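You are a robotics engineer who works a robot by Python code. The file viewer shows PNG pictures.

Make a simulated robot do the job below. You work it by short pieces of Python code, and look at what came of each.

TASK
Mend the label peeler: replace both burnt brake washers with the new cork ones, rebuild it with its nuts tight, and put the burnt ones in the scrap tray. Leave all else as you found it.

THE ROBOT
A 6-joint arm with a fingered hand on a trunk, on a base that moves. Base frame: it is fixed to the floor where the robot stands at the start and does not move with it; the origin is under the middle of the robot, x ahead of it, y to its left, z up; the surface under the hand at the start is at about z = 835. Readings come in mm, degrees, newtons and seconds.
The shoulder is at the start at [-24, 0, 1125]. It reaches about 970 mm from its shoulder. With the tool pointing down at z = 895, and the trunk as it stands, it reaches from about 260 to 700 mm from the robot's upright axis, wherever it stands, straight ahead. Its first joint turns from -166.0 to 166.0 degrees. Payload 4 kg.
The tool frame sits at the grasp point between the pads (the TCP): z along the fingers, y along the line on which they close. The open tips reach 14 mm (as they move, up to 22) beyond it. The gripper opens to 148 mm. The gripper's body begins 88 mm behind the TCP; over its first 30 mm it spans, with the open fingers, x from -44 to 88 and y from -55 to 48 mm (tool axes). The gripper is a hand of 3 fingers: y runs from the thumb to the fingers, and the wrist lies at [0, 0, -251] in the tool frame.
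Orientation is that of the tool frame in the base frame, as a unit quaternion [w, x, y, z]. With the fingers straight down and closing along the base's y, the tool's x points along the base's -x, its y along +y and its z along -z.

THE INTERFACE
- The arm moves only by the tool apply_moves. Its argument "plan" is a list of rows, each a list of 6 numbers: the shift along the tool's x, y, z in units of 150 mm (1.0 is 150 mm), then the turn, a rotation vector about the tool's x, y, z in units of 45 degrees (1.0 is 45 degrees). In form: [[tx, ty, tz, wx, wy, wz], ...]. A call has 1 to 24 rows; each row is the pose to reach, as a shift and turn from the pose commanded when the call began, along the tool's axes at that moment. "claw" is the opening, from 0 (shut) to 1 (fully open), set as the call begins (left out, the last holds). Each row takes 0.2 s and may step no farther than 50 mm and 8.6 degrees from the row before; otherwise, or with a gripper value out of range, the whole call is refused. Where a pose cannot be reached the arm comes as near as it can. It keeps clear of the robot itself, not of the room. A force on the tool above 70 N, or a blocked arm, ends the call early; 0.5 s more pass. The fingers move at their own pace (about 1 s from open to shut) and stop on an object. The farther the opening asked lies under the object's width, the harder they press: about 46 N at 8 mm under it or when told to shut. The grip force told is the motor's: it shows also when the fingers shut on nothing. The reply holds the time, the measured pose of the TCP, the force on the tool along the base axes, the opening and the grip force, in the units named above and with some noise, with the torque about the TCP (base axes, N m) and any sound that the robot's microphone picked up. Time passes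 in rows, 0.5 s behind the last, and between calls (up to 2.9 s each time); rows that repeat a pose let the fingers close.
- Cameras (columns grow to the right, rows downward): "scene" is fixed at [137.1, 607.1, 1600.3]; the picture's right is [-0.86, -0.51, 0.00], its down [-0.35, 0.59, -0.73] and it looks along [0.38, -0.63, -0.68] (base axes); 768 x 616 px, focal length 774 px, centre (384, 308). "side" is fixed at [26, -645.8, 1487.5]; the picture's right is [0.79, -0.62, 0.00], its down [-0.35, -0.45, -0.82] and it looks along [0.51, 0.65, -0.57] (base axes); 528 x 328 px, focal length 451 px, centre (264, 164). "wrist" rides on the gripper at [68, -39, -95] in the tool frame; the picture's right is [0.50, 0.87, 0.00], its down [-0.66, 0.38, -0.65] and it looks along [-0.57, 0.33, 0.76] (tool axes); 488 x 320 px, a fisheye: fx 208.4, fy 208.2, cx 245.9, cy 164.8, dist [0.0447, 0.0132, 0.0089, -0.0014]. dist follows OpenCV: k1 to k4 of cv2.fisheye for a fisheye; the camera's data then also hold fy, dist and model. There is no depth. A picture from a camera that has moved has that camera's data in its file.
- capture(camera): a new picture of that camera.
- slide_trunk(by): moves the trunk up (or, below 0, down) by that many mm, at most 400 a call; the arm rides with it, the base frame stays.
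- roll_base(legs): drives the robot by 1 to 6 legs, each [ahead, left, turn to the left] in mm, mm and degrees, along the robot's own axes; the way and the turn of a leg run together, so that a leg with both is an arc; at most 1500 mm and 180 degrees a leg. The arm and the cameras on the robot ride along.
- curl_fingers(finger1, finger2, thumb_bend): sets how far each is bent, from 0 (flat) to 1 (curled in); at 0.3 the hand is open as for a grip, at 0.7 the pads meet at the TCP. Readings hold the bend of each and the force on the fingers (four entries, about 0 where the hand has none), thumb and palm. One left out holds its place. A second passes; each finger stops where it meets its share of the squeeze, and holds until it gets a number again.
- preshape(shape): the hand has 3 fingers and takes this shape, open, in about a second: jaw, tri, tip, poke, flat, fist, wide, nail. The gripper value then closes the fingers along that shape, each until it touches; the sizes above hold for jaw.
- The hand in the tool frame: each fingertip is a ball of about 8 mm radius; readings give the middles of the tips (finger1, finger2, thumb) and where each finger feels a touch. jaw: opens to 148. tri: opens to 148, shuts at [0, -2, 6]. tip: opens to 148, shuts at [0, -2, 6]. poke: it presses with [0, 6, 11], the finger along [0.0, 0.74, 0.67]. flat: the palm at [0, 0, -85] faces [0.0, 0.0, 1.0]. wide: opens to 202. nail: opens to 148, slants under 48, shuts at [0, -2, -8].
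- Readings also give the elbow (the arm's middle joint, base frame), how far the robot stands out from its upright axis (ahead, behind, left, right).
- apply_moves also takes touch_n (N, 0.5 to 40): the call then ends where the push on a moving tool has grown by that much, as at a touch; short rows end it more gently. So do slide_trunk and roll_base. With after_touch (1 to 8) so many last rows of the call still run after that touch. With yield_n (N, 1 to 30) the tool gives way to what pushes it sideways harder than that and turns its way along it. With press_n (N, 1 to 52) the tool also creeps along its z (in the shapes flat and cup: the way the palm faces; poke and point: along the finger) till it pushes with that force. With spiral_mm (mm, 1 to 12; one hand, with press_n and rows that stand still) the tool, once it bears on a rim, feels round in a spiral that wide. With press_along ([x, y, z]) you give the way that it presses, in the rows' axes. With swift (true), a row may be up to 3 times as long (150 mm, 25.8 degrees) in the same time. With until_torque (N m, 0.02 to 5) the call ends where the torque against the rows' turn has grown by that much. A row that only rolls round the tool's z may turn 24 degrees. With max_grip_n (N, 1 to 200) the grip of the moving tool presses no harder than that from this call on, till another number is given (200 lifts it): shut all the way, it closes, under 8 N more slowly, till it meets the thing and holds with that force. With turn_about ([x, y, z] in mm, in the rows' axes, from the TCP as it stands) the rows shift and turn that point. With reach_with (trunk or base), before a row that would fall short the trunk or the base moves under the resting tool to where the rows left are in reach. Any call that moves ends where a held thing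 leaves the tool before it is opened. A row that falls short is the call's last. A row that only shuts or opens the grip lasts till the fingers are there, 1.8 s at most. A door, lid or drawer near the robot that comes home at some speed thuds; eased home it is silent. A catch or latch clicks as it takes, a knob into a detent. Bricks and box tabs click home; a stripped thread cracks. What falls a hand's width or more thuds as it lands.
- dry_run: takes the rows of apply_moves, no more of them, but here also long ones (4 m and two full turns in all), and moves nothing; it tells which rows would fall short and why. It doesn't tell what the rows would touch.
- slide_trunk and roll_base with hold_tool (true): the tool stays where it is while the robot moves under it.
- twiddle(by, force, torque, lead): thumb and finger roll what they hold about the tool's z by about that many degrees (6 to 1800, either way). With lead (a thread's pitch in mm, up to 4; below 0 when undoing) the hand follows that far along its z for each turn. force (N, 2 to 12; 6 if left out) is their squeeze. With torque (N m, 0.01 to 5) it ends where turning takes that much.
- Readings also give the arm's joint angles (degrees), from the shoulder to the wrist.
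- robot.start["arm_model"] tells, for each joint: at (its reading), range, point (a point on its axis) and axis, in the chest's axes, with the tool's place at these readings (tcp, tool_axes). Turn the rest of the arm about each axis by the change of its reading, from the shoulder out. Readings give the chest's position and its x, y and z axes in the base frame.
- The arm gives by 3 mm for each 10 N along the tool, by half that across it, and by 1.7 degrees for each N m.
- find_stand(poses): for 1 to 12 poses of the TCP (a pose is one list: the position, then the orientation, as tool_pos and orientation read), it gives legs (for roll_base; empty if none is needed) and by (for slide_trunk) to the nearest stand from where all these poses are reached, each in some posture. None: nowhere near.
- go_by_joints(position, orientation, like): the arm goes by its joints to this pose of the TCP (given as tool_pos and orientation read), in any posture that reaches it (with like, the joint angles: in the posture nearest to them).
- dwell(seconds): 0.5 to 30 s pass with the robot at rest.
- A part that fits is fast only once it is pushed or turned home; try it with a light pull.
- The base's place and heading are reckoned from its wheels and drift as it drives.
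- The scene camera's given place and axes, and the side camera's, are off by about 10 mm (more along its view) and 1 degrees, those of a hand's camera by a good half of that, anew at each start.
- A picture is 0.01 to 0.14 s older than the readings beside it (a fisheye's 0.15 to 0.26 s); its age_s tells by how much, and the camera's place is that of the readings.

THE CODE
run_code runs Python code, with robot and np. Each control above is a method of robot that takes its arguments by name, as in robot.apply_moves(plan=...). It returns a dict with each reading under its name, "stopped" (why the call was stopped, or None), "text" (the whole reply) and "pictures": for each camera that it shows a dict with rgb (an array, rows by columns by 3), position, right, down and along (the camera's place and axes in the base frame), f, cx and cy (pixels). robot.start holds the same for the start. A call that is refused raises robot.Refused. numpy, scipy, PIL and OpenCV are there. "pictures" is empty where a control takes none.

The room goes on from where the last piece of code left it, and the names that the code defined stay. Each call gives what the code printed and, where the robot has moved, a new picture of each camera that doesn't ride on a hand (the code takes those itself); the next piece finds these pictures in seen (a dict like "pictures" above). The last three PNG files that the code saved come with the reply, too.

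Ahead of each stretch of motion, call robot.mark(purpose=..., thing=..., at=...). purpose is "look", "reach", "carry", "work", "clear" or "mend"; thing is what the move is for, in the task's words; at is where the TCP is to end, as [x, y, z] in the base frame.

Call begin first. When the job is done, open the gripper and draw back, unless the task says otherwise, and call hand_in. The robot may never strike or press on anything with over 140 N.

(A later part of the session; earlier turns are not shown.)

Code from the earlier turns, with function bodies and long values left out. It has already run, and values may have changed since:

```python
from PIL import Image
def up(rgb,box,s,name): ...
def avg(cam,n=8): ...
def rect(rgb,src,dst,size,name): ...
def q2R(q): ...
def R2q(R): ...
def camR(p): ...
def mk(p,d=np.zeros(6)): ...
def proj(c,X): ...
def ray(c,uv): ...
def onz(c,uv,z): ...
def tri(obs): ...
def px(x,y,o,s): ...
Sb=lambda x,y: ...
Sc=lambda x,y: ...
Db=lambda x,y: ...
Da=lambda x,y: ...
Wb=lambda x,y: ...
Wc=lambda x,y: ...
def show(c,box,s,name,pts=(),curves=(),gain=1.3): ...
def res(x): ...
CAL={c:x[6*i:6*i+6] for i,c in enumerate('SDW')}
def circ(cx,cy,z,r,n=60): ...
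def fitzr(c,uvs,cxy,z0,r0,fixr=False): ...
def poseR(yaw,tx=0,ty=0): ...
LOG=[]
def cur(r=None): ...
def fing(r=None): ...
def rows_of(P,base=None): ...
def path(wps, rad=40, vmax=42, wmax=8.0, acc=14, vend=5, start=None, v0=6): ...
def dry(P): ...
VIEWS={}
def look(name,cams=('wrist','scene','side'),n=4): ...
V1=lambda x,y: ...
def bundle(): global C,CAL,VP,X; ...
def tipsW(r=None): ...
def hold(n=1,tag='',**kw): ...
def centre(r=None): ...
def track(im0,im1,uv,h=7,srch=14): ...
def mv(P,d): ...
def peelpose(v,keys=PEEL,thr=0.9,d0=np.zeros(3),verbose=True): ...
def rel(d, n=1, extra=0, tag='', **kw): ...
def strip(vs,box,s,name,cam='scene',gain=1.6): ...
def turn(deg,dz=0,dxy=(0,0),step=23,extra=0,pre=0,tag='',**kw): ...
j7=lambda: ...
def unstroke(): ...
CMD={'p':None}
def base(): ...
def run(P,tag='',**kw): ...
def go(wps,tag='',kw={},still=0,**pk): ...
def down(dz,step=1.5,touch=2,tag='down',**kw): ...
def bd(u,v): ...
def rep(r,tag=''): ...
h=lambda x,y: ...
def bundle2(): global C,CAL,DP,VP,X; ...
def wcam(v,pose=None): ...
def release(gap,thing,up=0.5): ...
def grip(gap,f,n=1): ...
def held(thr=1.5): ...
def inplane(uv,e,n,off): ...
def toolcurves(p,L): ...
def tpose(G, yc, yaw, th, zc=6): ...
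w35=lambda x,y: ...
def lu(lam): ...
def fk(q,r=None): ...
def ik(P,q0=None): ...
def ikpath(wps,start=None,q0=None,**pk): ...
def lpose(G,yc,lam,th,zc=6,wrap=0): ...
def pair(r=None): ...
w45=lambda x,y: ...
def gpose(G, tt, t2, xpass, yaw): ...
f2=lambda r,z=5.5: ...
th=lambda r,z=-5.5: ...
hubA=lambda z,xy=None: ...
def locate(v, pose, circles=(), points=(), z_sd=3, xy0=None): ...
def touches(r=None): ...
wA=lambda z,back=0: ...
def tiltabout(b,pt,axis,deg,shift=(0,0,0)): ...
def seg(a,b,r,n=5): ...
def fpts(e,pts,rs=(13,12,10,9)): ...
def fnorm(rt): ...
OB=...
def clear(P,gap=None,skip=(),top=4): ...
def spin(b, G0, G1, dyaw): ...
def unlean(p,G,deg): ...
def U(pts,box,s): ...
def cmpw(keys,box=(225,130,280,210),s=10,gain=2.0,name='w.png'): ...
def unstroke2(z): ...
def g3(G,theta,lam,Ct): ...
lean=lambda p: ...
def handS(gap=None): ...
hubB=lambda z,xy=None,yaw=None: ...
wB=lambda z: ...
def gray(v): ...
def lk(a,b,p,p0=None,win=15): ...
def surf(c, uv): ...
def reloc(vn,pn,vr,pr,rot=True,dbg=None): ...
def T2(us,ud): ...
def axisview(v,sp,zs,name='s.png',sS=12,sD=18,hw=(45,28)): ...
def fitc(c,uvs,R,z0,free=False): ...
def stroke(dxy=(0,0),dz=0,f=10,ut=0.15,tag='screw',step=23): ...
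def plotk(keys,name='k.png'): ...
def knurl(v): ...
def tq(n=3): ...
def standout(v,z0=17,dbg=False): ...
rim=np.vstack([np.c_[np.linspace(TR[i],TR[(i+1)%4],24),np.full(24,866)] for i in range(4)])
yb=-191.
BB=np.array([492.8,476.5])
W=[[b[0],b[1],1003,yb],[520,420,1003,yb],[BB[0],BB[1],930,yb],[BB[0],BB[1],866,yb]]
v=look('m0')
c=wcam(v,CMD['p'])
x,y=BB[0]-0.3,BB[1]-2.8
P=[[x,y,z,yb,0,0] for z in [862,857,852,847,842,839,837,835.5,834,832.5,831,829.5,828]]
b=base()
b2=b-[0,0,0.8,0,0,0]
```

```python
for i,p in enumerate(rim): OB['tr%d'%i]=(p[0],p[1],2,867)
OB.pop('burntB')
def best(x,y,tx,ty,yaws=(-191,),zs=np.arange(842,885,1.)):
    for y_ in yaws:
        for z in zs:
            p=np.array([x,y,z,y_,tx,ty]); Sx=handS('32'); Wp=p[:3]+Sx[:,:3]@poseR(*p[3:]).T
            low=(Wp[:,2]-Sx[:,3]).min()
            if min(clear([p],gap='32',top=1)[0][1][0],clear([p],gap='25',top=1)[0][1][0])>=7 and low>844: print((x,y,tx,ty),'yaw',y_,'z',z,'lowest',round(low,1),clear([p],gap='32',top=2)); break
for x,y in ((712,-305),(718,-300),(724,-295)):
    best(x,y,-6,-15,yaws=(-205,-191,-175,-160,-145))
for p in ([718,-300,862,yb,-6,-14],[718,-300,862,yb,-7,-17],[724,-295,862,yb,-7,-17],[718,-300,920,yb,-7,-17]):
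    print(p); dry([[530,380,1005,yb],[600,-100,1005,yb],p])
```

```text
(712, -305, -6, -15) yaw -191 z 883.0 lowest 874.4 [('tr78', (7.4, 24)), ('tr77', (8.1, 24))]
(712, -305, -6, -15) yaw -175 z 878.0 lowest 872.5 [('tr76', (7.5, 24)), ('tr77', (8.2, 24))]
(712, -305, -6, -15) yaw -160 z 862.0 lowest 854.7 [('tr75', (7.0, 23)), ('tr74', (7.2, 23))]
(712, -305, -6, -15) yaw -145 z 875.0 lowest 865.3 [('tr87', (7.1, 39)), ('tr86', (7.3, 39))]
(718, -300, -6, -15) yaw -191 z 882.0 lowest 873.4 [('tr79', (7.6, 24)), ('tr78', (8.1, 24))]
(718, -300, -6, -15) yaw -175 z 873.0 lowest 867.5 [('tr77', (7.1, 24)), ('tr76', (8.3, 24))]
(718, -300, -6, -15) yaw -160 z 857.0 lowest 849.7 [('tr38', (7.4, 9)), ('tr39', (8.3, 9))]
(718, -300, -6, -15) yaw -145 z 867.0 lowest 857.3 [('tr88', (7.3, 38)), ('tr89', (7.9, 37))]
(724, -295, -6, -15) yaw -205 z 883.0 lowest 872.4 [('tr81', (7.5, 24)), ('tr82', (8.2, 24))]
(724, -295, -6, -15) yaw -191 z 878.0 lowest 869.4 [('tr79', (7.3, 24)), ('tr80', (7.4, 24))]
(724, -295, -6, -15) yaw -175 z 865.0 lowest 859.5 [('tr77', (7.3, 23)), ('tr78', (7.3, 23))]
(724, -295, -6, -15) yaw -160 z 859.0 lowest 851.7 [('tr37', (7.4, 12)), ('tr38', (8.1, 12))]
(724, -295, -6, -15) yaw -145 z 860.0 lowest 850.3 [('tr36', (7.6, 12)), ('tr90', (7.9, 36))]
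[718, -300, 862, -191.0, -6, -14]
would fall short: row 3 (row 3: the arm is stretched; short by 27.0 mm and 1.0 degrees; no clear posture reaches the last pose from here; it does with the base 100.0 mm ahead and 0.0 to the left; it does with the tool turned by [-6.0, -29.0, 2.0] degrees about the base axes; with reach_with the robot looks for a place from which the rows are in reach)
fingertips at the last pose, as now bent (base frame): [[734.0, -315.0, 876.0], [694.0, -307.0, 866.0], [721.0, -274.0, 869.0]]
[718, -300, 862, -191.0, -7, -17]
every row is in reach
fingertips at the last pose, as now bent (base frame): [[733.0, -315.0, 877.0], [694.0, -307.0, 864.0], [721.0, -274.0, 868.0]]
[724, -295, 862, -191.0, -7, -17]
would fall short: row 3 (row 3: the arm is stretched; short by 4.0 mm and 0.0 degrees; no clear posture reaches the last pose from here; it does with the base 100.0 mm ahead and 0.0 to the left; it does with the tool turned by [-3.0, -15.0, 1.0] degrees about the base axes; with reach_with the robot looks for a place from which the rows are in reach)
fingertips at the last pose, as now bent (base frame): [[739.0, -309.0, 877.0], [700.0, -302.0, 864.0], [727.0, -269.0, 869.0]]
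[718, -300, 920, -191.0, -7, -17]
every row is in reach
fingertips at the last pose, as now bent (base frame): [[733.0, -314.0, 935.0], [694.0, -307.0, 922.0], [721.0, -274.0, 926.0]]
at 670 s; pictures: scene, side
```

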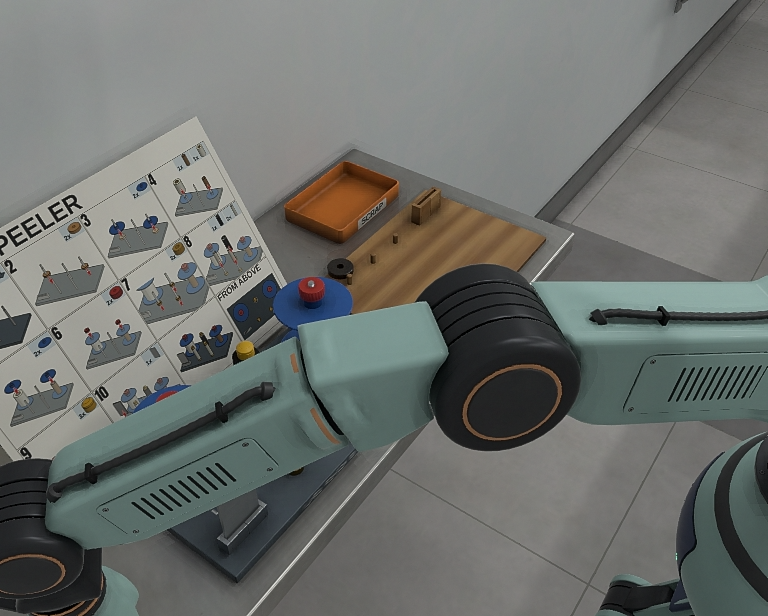

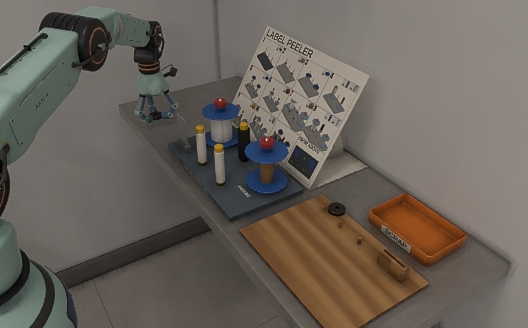

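```python
yt=-157.; T1=np.array([717,-302,860,yt,-8,-18.5])
best(717,-302,-8,-18.5,yaws=(-165,-160,-157,-152))
b=base()
W=[[505,430,1006,yb,0,0],[585,-60,1006,-170,-3,-7],[705,-285,960,yt,-8,-18.5],[717,-302,900,yt,-8,-18.5]]
P=path(W,start=b,rad=[60,120,40,0],vmax=48,acc=11,v0=5); print(len(P),clear(P,gap='25',top=5))
dry(P[1::2])
if len(P)<=24:
    r=run(list(P)+[P[-1]]*(len(P)<24),'carry'); fing(); touches()
    v=look('m3'); c=wcam(v,CMD['p']); show(c,(0,0,488,320),2.5,'w.png',curves=[rim],gain=1.2)
```

```text
(717, -302, -8, -18.5) yaw -165 z 865.0 lowest 856.0 [('tr76', (7.3, 23)), ('tr75', (7.4, 23))]
(717, -302, -8, -18.5) yaw -160 z 858.0 lowest 847.8 [('tr75', (7.1, 22)), ('tr74', (7.9, 22))]
(717, -302, -8, -18.5) yaw -157 z 859.0 lowest 848.1 [('tr90', (7.3, 34)), ('tr91', (8.1, 34))]
(717, -302, -8, -18.5) yaw -152 z 864.0 lowest 852.1 [('tr89', (7.3, 36)), ('tr88', (8.0, 37))]
25 [('spA', (25.0, 44)), ('nutAs', (28.1, 44)), ('spB', (35.4, 9)), ('nutBs', (35.8, 12)), ('tr87', (36.1, 39))]
every row is in reach
fingertips at the last pose, as now bent (base frame): [[736.0, -301.0, 924.0], [699.0, -318.0, 914.0], [704.0, -275.0, 909.0]]
at 670 s; pictures: scene, side
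```

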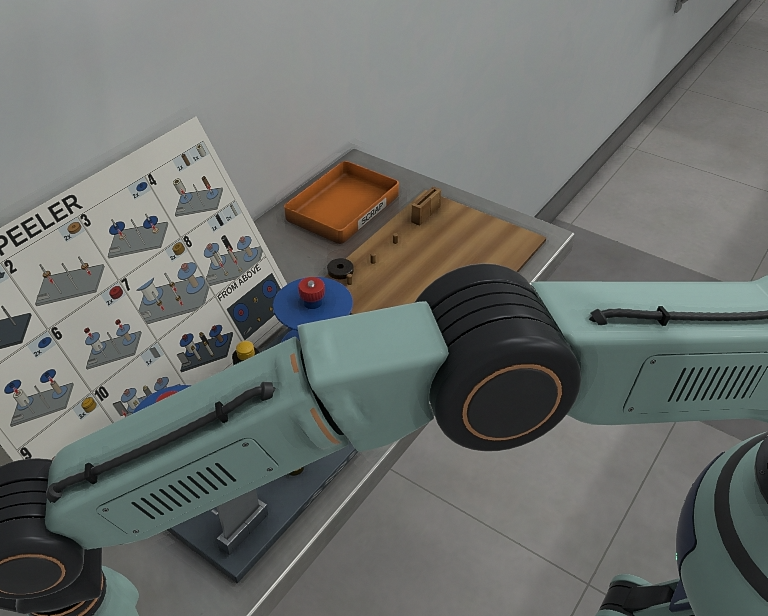

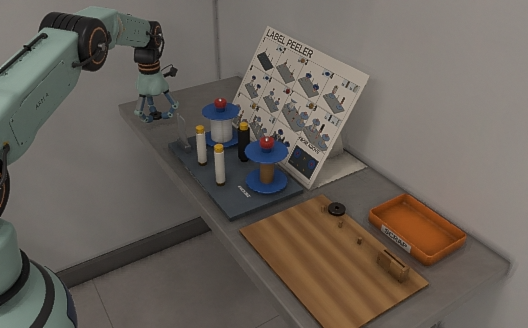

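```python
W=[[505,430,1006,yb,0,0],[585,-60,1008,-170,-3,-7],[703,-282,960,yt,-8,-18.5],[717,-302,908,yt,-8,-18.5]]
P=path(W,start=b,rad=[65,120,45,0],vmax=49,acc=13,v0=5); print(len(P),clear(P,gap='25',top=3),np.linalg.norm(np.diff(P[:,:3],axis=0),axis=1).max())
if len(P)<=24:
    r=run(list(P)+[P[-1]]*(len(P)<24),'carry'); fing(); touches()
    v=look('m3'); c=wcam(v,CMD['p']); show(c,(0,0,488,320),2.5,'w.png',curves=[rim],gain=1.2)
```

```text
24 [('spA', (27.1, 39)), ('nutAs', (29.8, 43)), ('nutBs', (36.7, 14))] 47.26499208504058
carry t 675.4 pose [720.3, -302.7, 905.7, -156.8, -7.8, -18.3] F [0.7, 0.2, -0.9] T [-0.01, 0.01, -0.02] gap 34.0 grip 7.8 stop None 
   bend [0.67, 0.67, 0.53] ff [4.9, 4.7, 0.0, 0.1, 7.2, 0.1] tips [[21.3, 10.2, -8.6], [-21.4, 11.5, -8.7], [0.3, -25.7, -9.1]] j [22.2, 68.5, 0.0, 27.5, 2.8, 57.0, 44.1]
    f1 touch world [ 735.4 -301.   919. ] rel tip [-4.6  1.  -2.3]
    f2 touch world [ 704.7 -315.1  910.6] rel tip [ 1.9  5.5 -1.1]
    th touch world [ 711.1 -281.5  909.1] rel tip [ 2.5 -3.4  1.1]
at 675 s; pictures: scene, side, w.png
```

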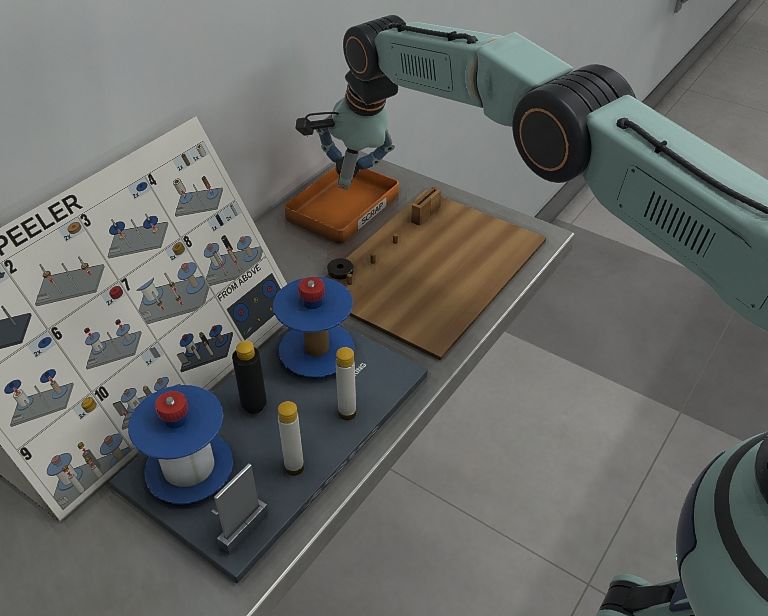

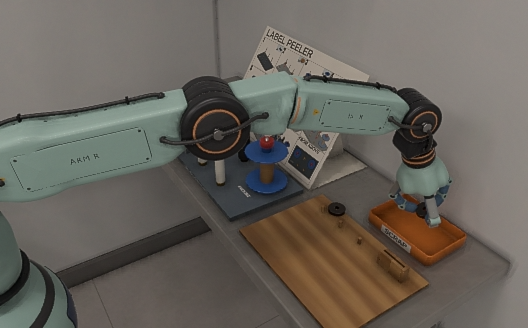

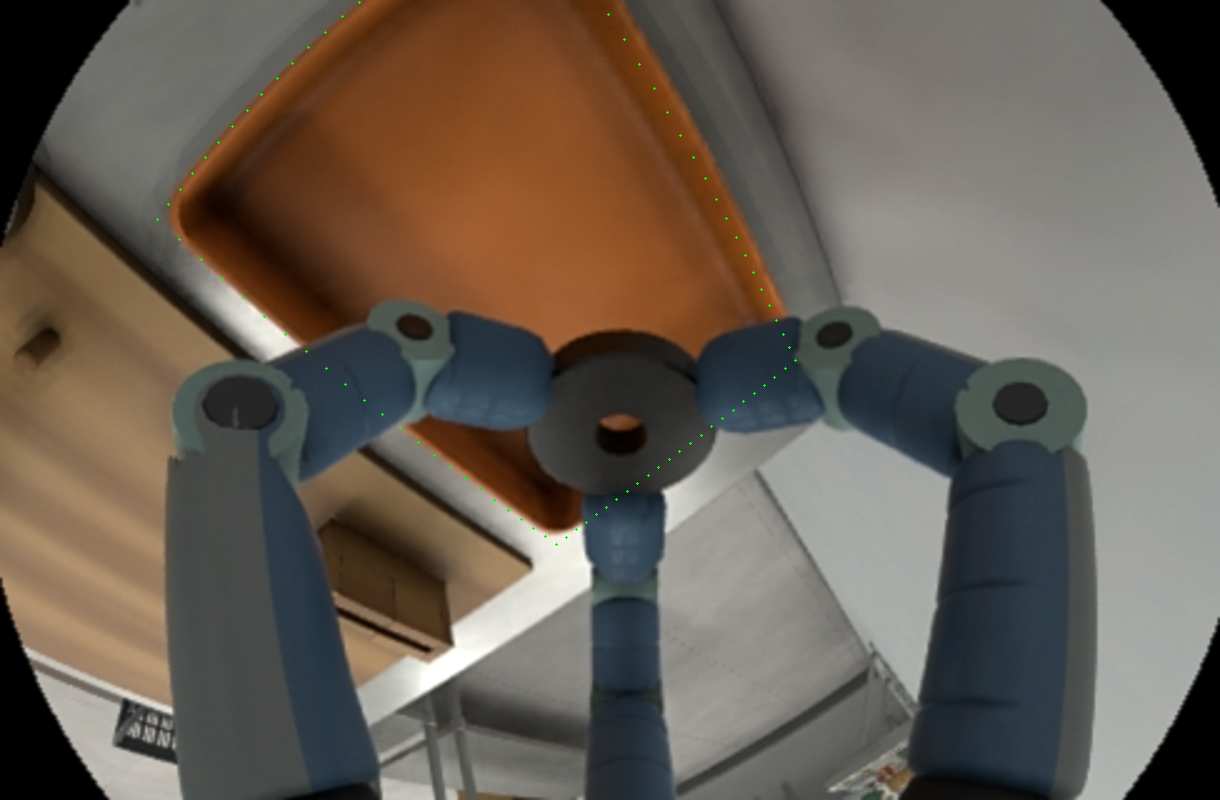

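```python
P=[[717.5,-302,z,yt,-8,-18.5] for z in (903,898,893,888,883,878,873,868,864,861,859)]
r=run(P,'lower',touch_n=2.5); fing(); touches()
b=base(); robot.mark(purpose='clear',thing='burnt washer',at=[b[0]-15,b[1]+5,b[2]+60])
r=run([b+[0,0,0.5,0,0,0]]*2,'open',claw=46/148); fing()
v=look('m4'); show(wcam(v),(0,0,488,320),2.5,'w.png',gain=1.3)
```

```text
lower t 678.0 pose [718.7, -301.3, 857.2, -156.8, -8.0, -18.3] F [0.1, -0.9, -0.5] T [0.0, -0.01, -0.01] gap 33.8 grip 7.1 stop None 
   bend [0.67, 0.67, 0.53] ff [5.7, 4.8, 0.1, 0.1, 7.6, 0.0] tips [[21.3, 10.2, -8.6], [-19.9, 10.5, -8.4], [0.3, -25.7, -9.1]] j [22.0, 72.0, 0.0, 28.3, 2.8, 52.6, 44.1]
    f1 touch world [ 733.9 -299.   870.4] rel tip [-4.5  1.6 -2.4]
    f2 touch world [ 704.8 -312.4  862.9] rel tip [ 2.5  5.4 -0.2]
    th touch world [ 708.5 -281.1  860.9] rel tip [ 1.4 -4.4  1.4]
open t 679.2 pose [719.1, -301.7, 857.3, -156.7, -8.0, -18.3] F [0.1, 0.0, -0.2] T [0.0, 0.04, -0.01] gap 47.1 grip 0.1 stop None 
   bend [0.62, 0.62, 0.5] ff [0.0, 0.0, 0.0, 0.1, 0.1, 0.0] tips [[27.4, 15.4, -7.9], [-26.5, 14.8, -8.5], [-0.2, -31.4, -8.0]] j [21.9, 72.2, 0.0, 27.8, 2.7, 53.0, 44.2]
at 679 s; pictures: scene, side, w.png
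```

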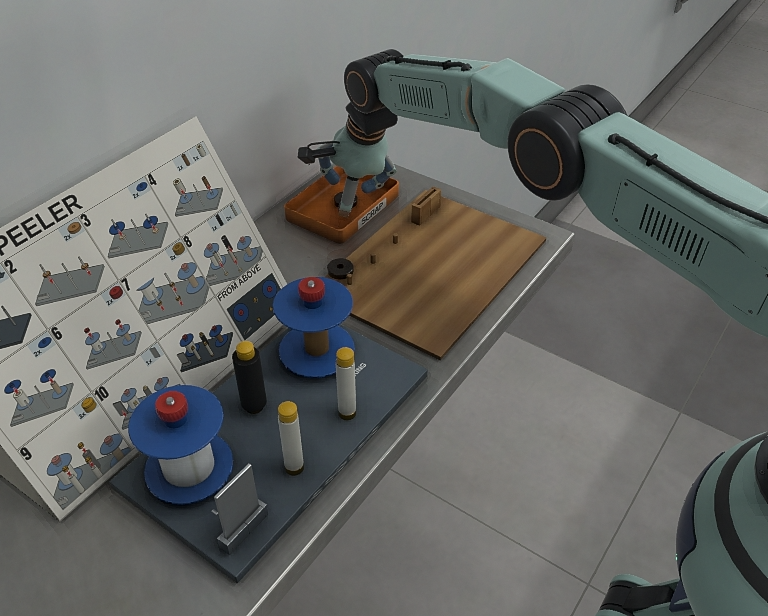

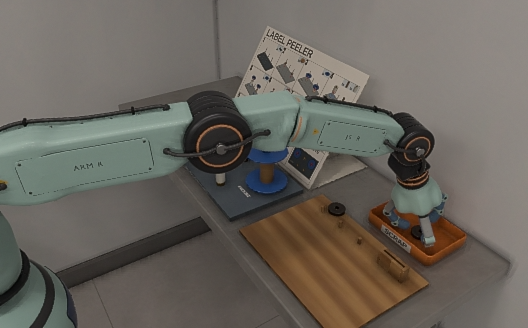

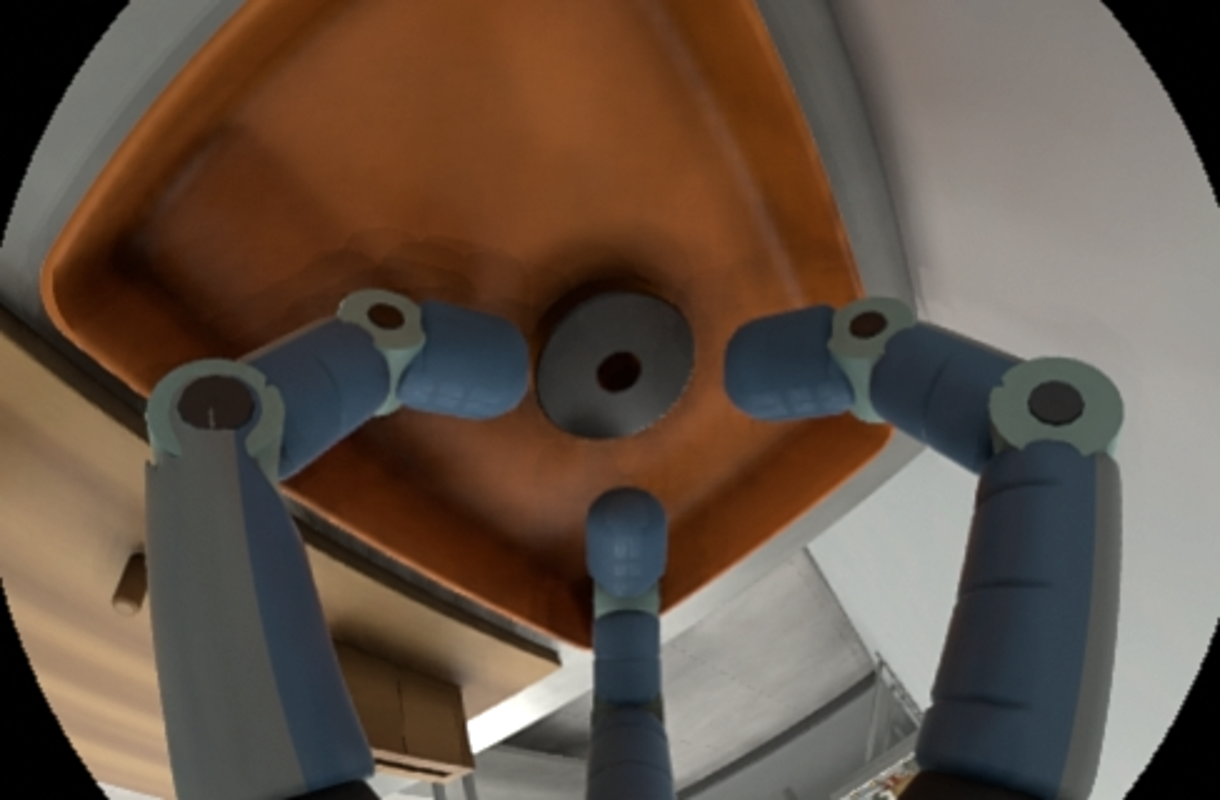

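```python
S=mk(VIEWS['m4']['scene'],CAL['S']); D=mk(VIEWS['m4']['side'],CAL['D'])
print(tri([(S,np.array([[(1356-1030)/5+275,581/5+150]])),(D,np.array([[162/6+310,(706-570)/6+185]]))]).round(1))
BA=np.array([631.8,-138.]); b=base(); ya2=-190.
W=[[b[0]-8,b[1]+3,925,yt,-8,-18.5],[BA[0]+8,BA[1]-15,925,ya2+5,-1,-2],[BA[0],BA[1],874,ya2,0,0]]
P=path(W,start=b,rad=[30,30,0],vmax=36); print(len(P),clear(P[1:],gap='32',skip=('burntA',)),clear([np.r_[BA,842,ya2,0,0]],gap='32',skip=('burntA',)))
dry(P)
robot.mark(purpose='reach',thing='burnt washer',at=[BA[0],BA[1],843])
r=run(list(P)+[P[-1]],'to burnt A'); fing()
v=look('m5'); c=wcam(v,CMD['p'])
show(c,(150,60,350,240),6,'w.png',curves=[circ(BA[0],BA[1],851.5,20),circ(BA[0],BA[1],851.5,5.5,20),circ(BA[0],BA[1],841.5,20,40)],gain=1.5)
```

```text
[ 632.4 -138.8  850.5]
10 [('tr0', (23.1, 9)), ('tr95', (23.1, 9)), ('tr1', (23.3, 9)), ('tr2', (24.1, 9))] [('tr2', (12.2, 6)), ('tr1', (12.3, 7)), ('tr3', (12.6, 6)), ('tr0', (13.2, 7))]
every row is in reach
fingertips at the last pose, as now bent (base frame): [[656.0, -158.0, 882.0], [604.0, -148.0, 883.0], [638.0, -108.0, 882.0]]
to burnt A t 681.6 pose [634.6, -137.3, 870.6, -189.8, 0.2, 0.1] F [-0.6, 0.7, 0.4] T [0.01, 0.02, 0.02] gap 47.2 grip 0.0 stop None 
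   bend [0.62, 0.62, 0.5] ff [0.0, 0.0, 0.0, 0.0, 0.0, 0.1] tips [[27.4, 15.4, -7.9], [-26.5, 14.8, -8.5], [-0.2, -31.4, -8.0]] j [11.9, 56.3, 0.0, 55.4, 1.9, 60.9, 87.0]
at 682 s; pictures: scene, side, w.png
```

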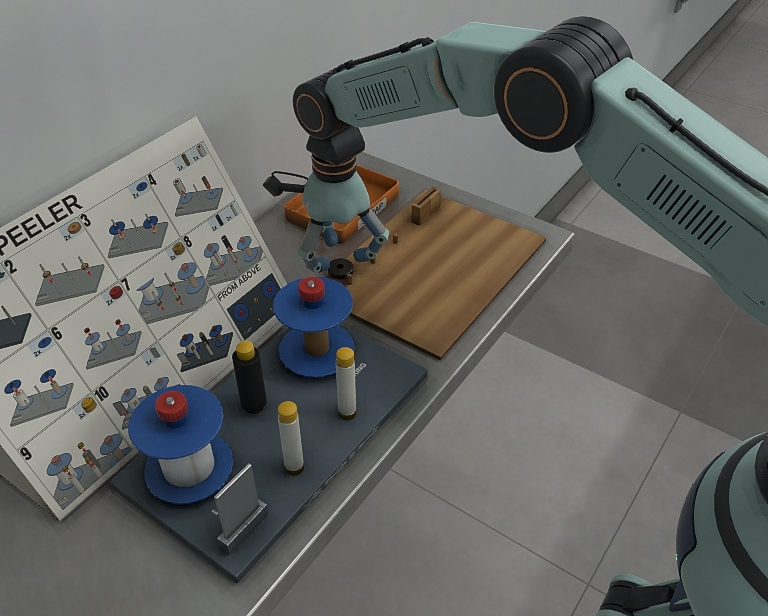

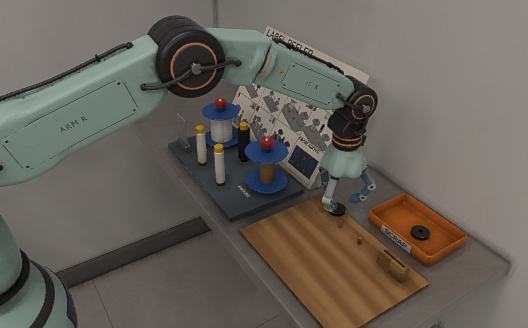

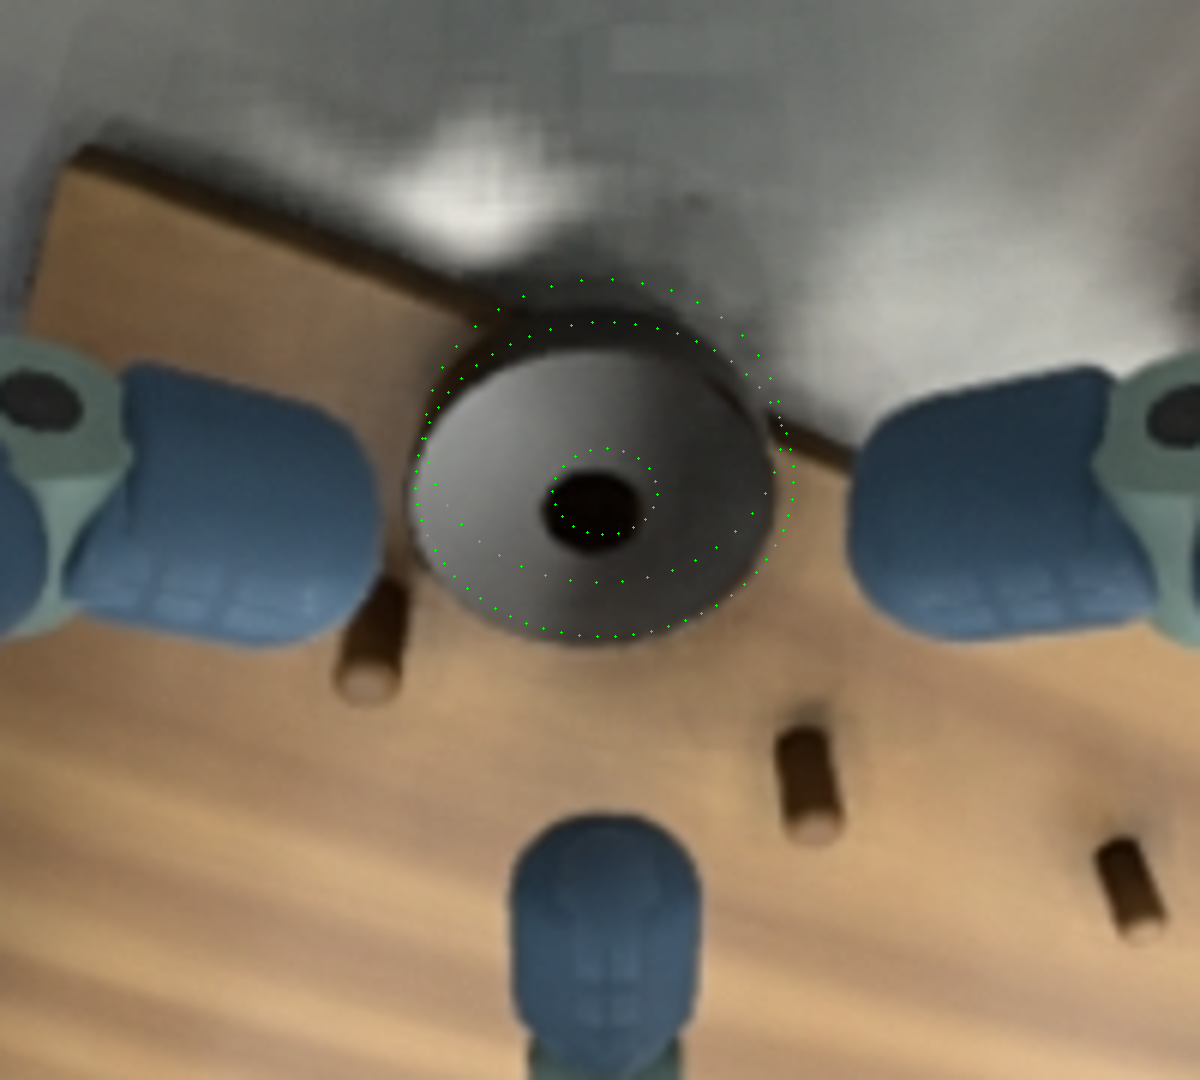

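```python
x,y=BA[0]-2.7,BA[1]-0.6
P=[[x,y,z,ya2,0,0] for z in [870,865,860,855,851,848,846,844.5,843,841.5,840,838.5]]
r=run(P,'down',touch_n=4); fing(); touches()
look('m6',cams=('wrist',),n=3)
if r['stopped'] and r['tool_pos'][2]<847:
    b=base(); b2=b-[0,0,0.6,0,0,0]
    r=run([b2,b2,b2],'grip',claw=29/148,max_grip_n=8); fing(); touches()
    if held(2.0):
        robot.mark(purpose='carry',thing='burnt washer',at=[722,-255,865])
        r=run([b+[0,0,z,0,0,0] for z in (2,7,14,21,25)],'lift'); fing(); touches(); print(centre())
look('m7',cams=('wrist',),n=3); cmpw(['m6','m7','m2'],box=(190,100,310,230),s=5,gain=1.6)
for x_,y_ in ((722,-250),(724,-255),(726,-260)): best(x_,y_,-6,-17.5,yaws=(-175,-165,-157,-150,-140))
v=VIEWS['m5']; D=mk(v['side'],CAL['D']); print(onz(D,np.array([[420.5,231.5]]),848).round(0))
```

```text
down t 684.4 pose [628.8, -138.1, 842.9, -189.8, 0.1, -0.0] F [0.1, 0.8, 2.2] T [0.04, 0.06, 0.02] gap 47.2 grip 0.1 stop stopped in row 12: the force on the tool changed by as much as was asked; the commanded pose now lies on the row's line, as far along as the tool got {'stopped in row 12': "the force on the tool changed by as much as was asked; the commanded pose now lies on the row's line, as far along as the tool got"}
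   bend [0.62, 0.62, 0.5] ff [0.0, 2.0, 0.0, 0.0, 0.4, 0.0] tips [[27.4, 15.4, -7.9], [-25.7, 15.7, -8.4], [-0.2, -31.4, -8.0]] j [12.0, 58.1, 0.0, 56.7, 2.0, 57.8, 86.8]
    f2 touch world [ 604.8 -148.7  843.5] rel tip [ 3.9  0.6 -7.8]
    th touch world [ 634.5 -108.2  843.1] rel tip [ 0.6 -1.1 -7.9]
grip t 685.5 pose [629.7, -137.8, 841.4, -189.8, 0.1, -0.1] F [2.0, -0.3, 2.0] T [0.03, 0.05, 0.0] gap 35.2 grip 7.8 stop None {'mean force': [-0.2, 0.17, 3.35]}
   bend [0.66, 0.67, 0.53] ff [6.0, 6.0, 0.0, 0.1, 6.1, 0.0] tips [[20.8, 12.5, -8.6], [-20.1, 12.5, -8.7], [-0.4, -25.8, -9.1]] j [12.1, 58.2, 0.0, 56.7, 2.1, 57.7, 86.6]
    f1 touch world [ 643.9 -149.7  846.7] rel tip [-4.2  4.  -3.3]
    f2 touch world [ 611.8 -143.2  849.1] rel tip [ 4.1  3.6 -1. ]
    th touch world [ 633.3 -117.1  849.5] rel tip [-0.3 -4.8 -1. ]
lift t 686.9 pose [630.2, -138.2, 866.3, -189.8, 0.1, -0.1] F [-0.4, -0.5, 0.5] T [0.0, 0.02, 0.0] gap 34.6 grip 8.1 stop None 
   bend [0.67, 0.66, 0.53] ff [5.7, 6.0, 0.0, 0.0, 6.3, 0.1] tips [[19.6, 11.3, -9.2], [-20.5, 12.4, -8.6], [-0.4, -25.8, -9.1]] j [12.1, 56.0, 0.0, 56.9, 2.0, 59.8, 86.8]
    f1 touch world [ 643.8 -149.1  875.1] rel tip [-3.7  3.6 -0.4]
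    f2 touch world [ 612.5 -142.6  873.3] rel tip [ 4.6  4.4 -1.6]
    th touch world [ 633.6 -118.5  875.1] rel tip [-0.6 -5.8 -0.3]
[ 629.65 -136.47  875.27   24.17]
(722, -250, -6, -17.5) yaw -175 z 878.0 lowest 870.5 [('tr10', (7.1, 42)), ('tr9', (7.2, 39))]
(722, -250, -6, -17.5) yaw -165 z 881.0 lowest 874.0 [('tr8', (7.2, 39)), ('tr7', (7.3, 39))]
(722, -250, -6, -17.5) yaw -157 z 883.0 lowest 874.2 [('tr6', (7.2, 39)), ('tr7', (7.3, 39))]
(724, -255, -6, -17.5) yaw -175 z 879.0 lowest 871.5 [('tr10', (7.6, 39)), ('tr9', (7.8, 39))]
(724, -255, -6, -17.5) yaw -165 z 881.0 lowest 874.0 [('tr8', (7.0, 39)), ('tr9', (7.2, 39))]
(724, -255, -6, -17.5) yaw -157 z 883.0 lowest 874.2 [('tr7', (7.3, 39)), ('tr6', (7.5, 39))]
(724, -255, -6, -17.5) yaw -150 z 884.0 lowest 873.8 [('tr6', (7.6, 39)), ('tr5', (7.8, 39))]
(724, -255, -6, -17.5) yaw -140 z 882.0 lowest 870.1 [('tr4', (7.1, 39)), ('tr5', (7.3, 39))]
(726, -260, -6, -17.5) yaw -175 z 879.0 lowest 871.5 [('tr10', (7.7, 39)), ('tr11', (7.8, 39))]
(726, -260, -6, -17.5) yaw -165 z 881.0 lowest 874.0 [('tr9', (7.5, 39)), ('tr8', (7.6, 39))]
(726, -260, -6, -17.5) yaw -157 z 882.0 lowest 873.2 [('tr7', (7.6, 39)), ('tr8', (7.8, 39))]
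(726, -260, -6, -17.5) yaw -150 z 881.0 lowest 870.8 [('tr6', (7.0, 39)), ('tr7', (7.4, 39))]
(726, -260, -6, -17.5) yaw -140 z 875.0 lowest 863.1 [('tr5', (7.0, 39)), ('tr4', (7.2, 39))]
[[ 719. -300.  848.]]
at 687 s; pictures: scene, side, w.png
```

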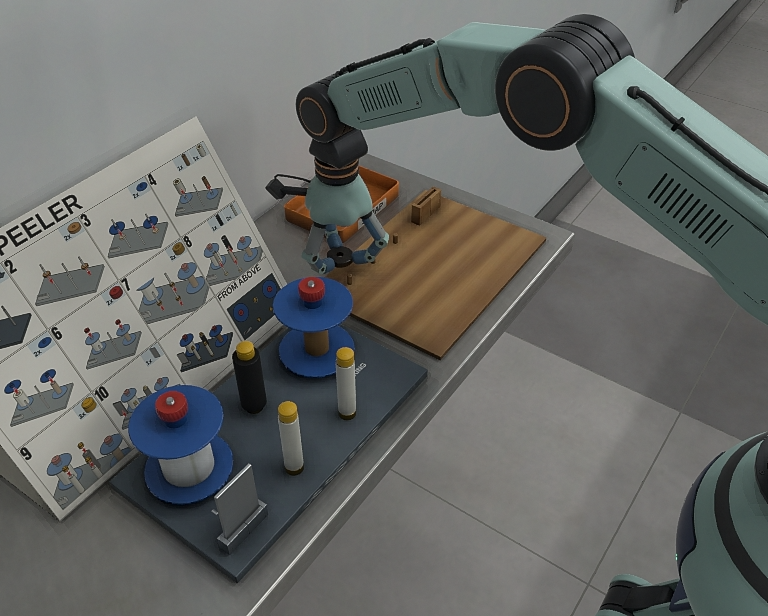

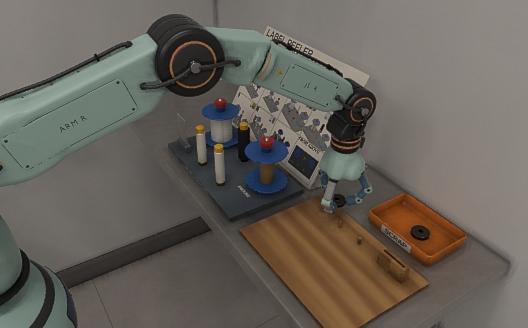

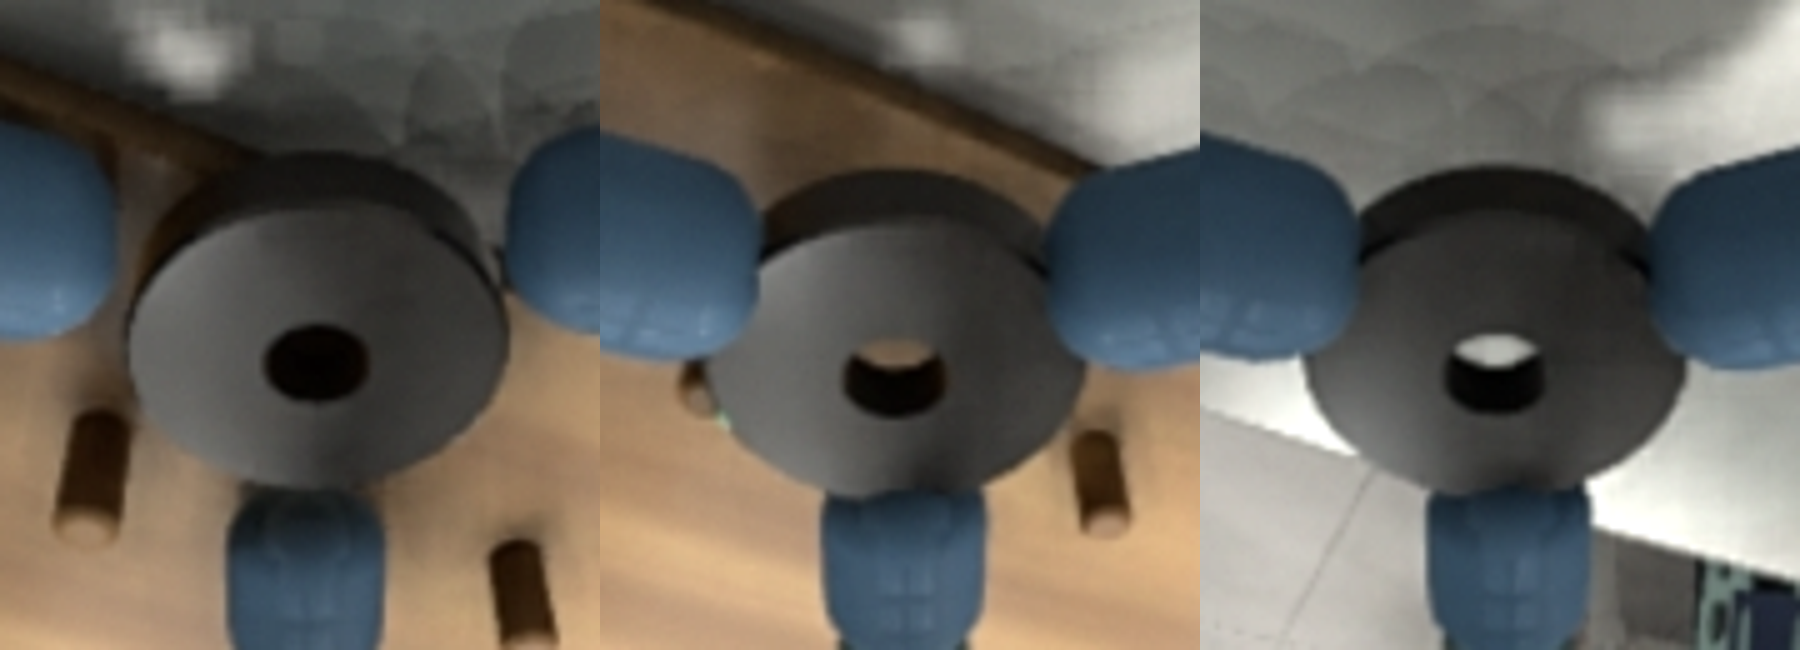

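```python
OB.pop('burntA'); OB['w1']=(719,-300,20,849)
for x_,y_ in ((722,-250),(727,-254)): best(x_,y_,-6,-17.5,yaws=(-250,-240,-230,-220,-210,-200,-190))
```

```text
(722, -250, -6, -17.5) yaw -250 z 884.0 lowest 870.8 [('tr93', (7.4, 24)), ('tr92', (8.5, 24))]
(722, -250, -6, -17.5) yaw -190 z 884.0 lowest 873.4 [('tr86', (7.6, 24)), ('tr85', (7.8, 24))]
(727, -254, -6, -17.5) yaw -250 z 878.0 lowest 864.8 [('tr93', (7.5, 23)), ('tr92', (8.1, 24))]
(727, -254, -6, -17.5) yaw -240 z 884.0 lowest 870.0 [('tr91', (7.5, 24)), ('tr92', (8.0, 24))]
(727, -254, -6, -17.5) yaw -200 z 884.0 lowest 871.7 [('tr86', (7.1, 24)), ('tr87', (7.5, 24))]
(727, -254, -6, -17.5) yaw -190 z 881.0 lowest 870.4 [('tr85', (7.5, 24)), ('tr86', (8.4, 24))]
at 687 s; pictures: none, as the robot has not moved
```

```python
y3=-176.; T2_=np.array([724,-251,877.5,y3,-5.5,-16.5]); b=base()
W=[[b[0]+5,b[1]-5,915,ya2+2,-0.5,-1.5],[718,-245,915,y3,-5.5,-16.5],T2_]
P=path(W,start=b,rad=[28,22,0],vmax=30,acc=9,vend=3); print(len(P),clear(P,gap='25',top=3),clear([T2_],gap='32',top=2))
d=robot.dry_run(plan=rows_of(P,b)); t=d['text'] if isinstance(d,dict) else d; print(t[:200])
if 'every row is in reach' in t:
    robot.mark(purpose='carry',thing='burnt washer',at=list(T2_[:3]))
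    r=run(P,'carry'); fing(); touches()
    v=look('m8',cams=('wrist',),n=2)
    if held(2.0) and not r['stopped']:
        b=base(); robot.mark(purpose='clear',thing='burnt washer',at=[560,-200,1060])
        r=run([b+[0,0,0.5,0,0,0]]*2,'open',claw=46/148); fing()
    v=look('m9'); show(wcam(v),(0,0,488,320),2.5,'w.png',gain=1.3)
```

```text
11 [('tr10', (7.7, 39)), ('tr11', (7.8, 39)), ('tr9', (8.2, 39))] [('tr10', (7.3, 39)), ('tr11', (7.6, 42))]
every row is in reach
fingertips at the last pose, as now bent (base frame): [[743.0, -261.0, 891.0], [703.0, -264.0, 880.0], [722.0, -225.0, 881.0]]
carry t 689.4 pose [725.0, -251.7, 874.6, -175.9, -5.5, -16.4] F [0.3, 0.1, -0.7] T [-0.01, 0.02, -0.02] gap 34.5 grip 8.2 stop None 
   bend [0.67, 0.66, 0.53] ff [5.9, 5.0, 0.0, 0.1, 6.9, 0.0] tips [[21.7, 10.8, -8.4], [-20.5, 12.4, -8.6], [-0.4, -25.8, -9.1]] j [18.7, 69.6, 0.0, 29.4, 2.7, 56.3, 66.6]
    f1 touch world [ 738.9 -256.7  888.7] rel tip [-5.1  3.1 -1.1]
    f2 touch world [ 707.  -259.5  878.1] rel tip [ 3.4  5.4 -0.5]
    th touch world [ 720.8 -230.7  880.5] rel tip [ 0.2 -5.4  0.3]
open t 690.6 pose [724.3, -253.1, 875.6, -176.1, -5.5, -16.5] F [0.3, -0.2, -0.2] T [0.02, 0.01, 0.03] gap 48.0 grip 0.1 stop None 
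   bend [0.61, 0.62, 0.49] ff [0.0, 0.0, 0.0, 0.0, 0.0, 0.1] tips [[27.0, 15.7, -7.4], [-27.4, 15.5, -9.5], [0.2, -32.0, -7.4]] j [18.7, 69.4, 0.0, 29.6, 2.7, 56.3, 66.6]
at 691 s; pictures: scene, side, w.png
```

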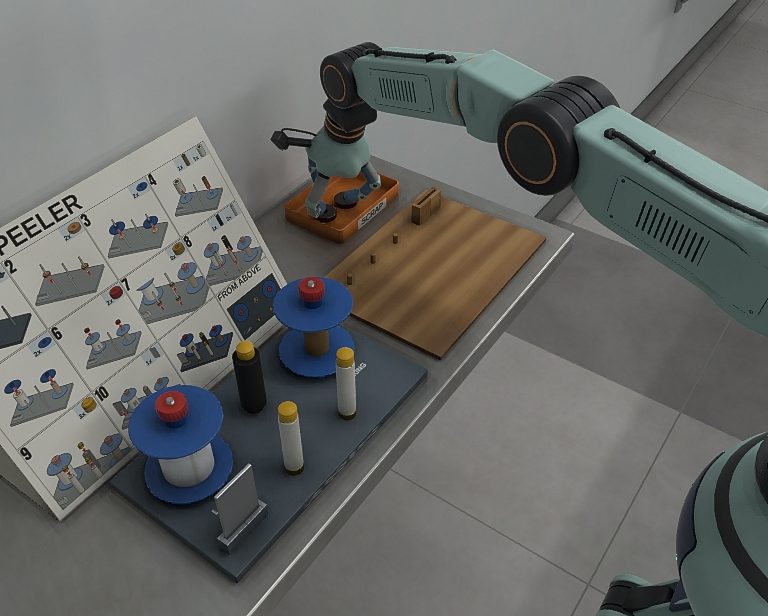

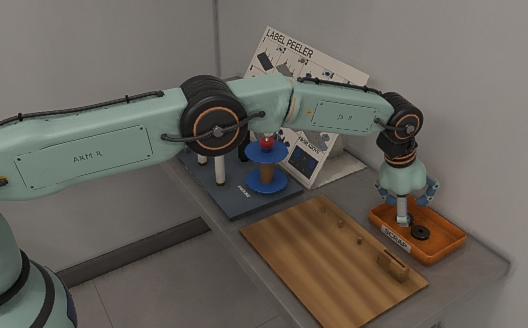

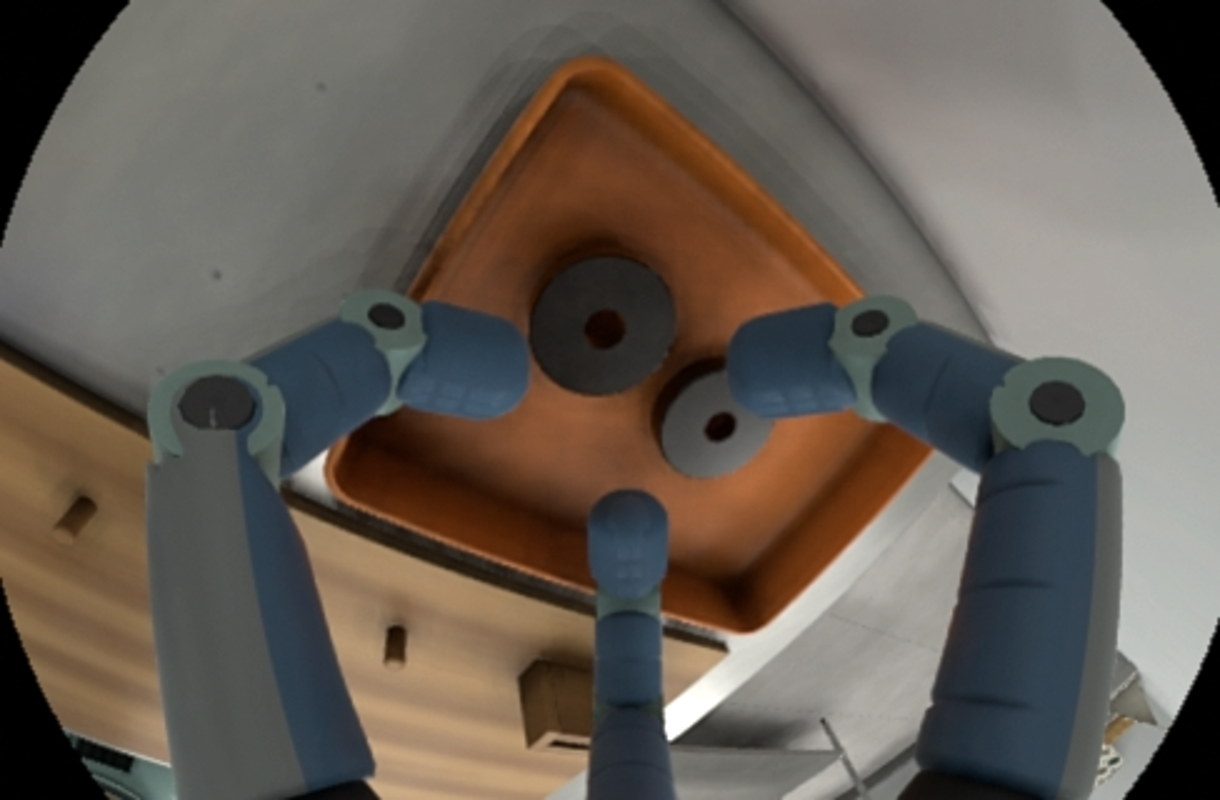

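```python
robot.mark(purpose='clear',thing='scrap tray',at=[460,-220,1080])
b=base()
W=[[b[0]-14,b[1]+4,950,y3,-5.5,-16.5],[460,-220,1080,y3,0,0]]
P=path(W,start=b,rad=[30,0],vmax=40); print(len(P),P[:4,:3].round(0).tolist())
r=run(P[:3],'up'); r=run(P[3:],'back',claw=1.0,max_grip_n=200); fing()
v=look('end',n=8); print(peelpose(v,verbose=False).round(2))
a=Image.fromarray(np.clip(robot.start['pictures']['scene']['rgb']*1.25,0,255).astype(np.uint8)).crop((0,100,600,616)).resize((930,800),Image.BICUBIC)
b_=Image.fromarray(np.clip(v['scene']['rgb']*1.25,0,255).astype(np.uint8)).crop((0,100,600,616)).resize((930,800),Image.BICUBIC)
o=Image.new('RGB',(1860,800)); o.paste(a,(0,0)); o.paste(b_,(930,0)); o.save('s.png')
a=Image.fromarray(np.clip(robot.start['pictures']['side']['rgb']*1.3,0,255).astype(np.uint8)).crop((120,20,490,328)).resize((925,770),Image.BICUBIC)
b_=Image.fromarray(np.clip(v['side']['rgb']*1.3,0,255).astype(np.uint8)).crop((120,20,490,328)).resize((925,770),Image.BICUBIC)
o=Image.new('RGB',(1850,770)); o.paste(a,(0,0)); o.paste(b_,(925,0)); o.save('d.png')
```

```text
12 [[722.0, -250.0, 890.0], [717.0, -249.0, 915.0], [702.0, -246.0, 949.0], [670.0, -243.0, 971.0]]
up t 691.7 pose [703.6, -246.1, 947.2, -175.9, -5.4, -16.1] F [0.6, 0.1, -0.6] T [-0.02, -0.02, -0.05] gap 47.6 grip 0.2 stop None 
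back t 693.8 pose [462.9, -220.6, 1078.8, -176.2, -0.2, -0.2] F [0.2, 0.6, 0.3] T [-0.02, -0.04, 0.01] gap 147.6 grip 0.1 stop None 
   bend [0.3, 0.3, 0.3] ff [0.0, 0.1, 0.0, 0.0, 0.0, 0.1] tips [[71.0, 40.7, 5.8], [-72.0, 40.7, 6.9], [-0.4, -81.5, 5.0]] j [25.7, 20.1, 0.0, 88.1, 3.4, 64.6, 59.3]
[-1.52 -7.38 -0.93]
at 694 s; pictures: scene, side, s.png, d.png
```

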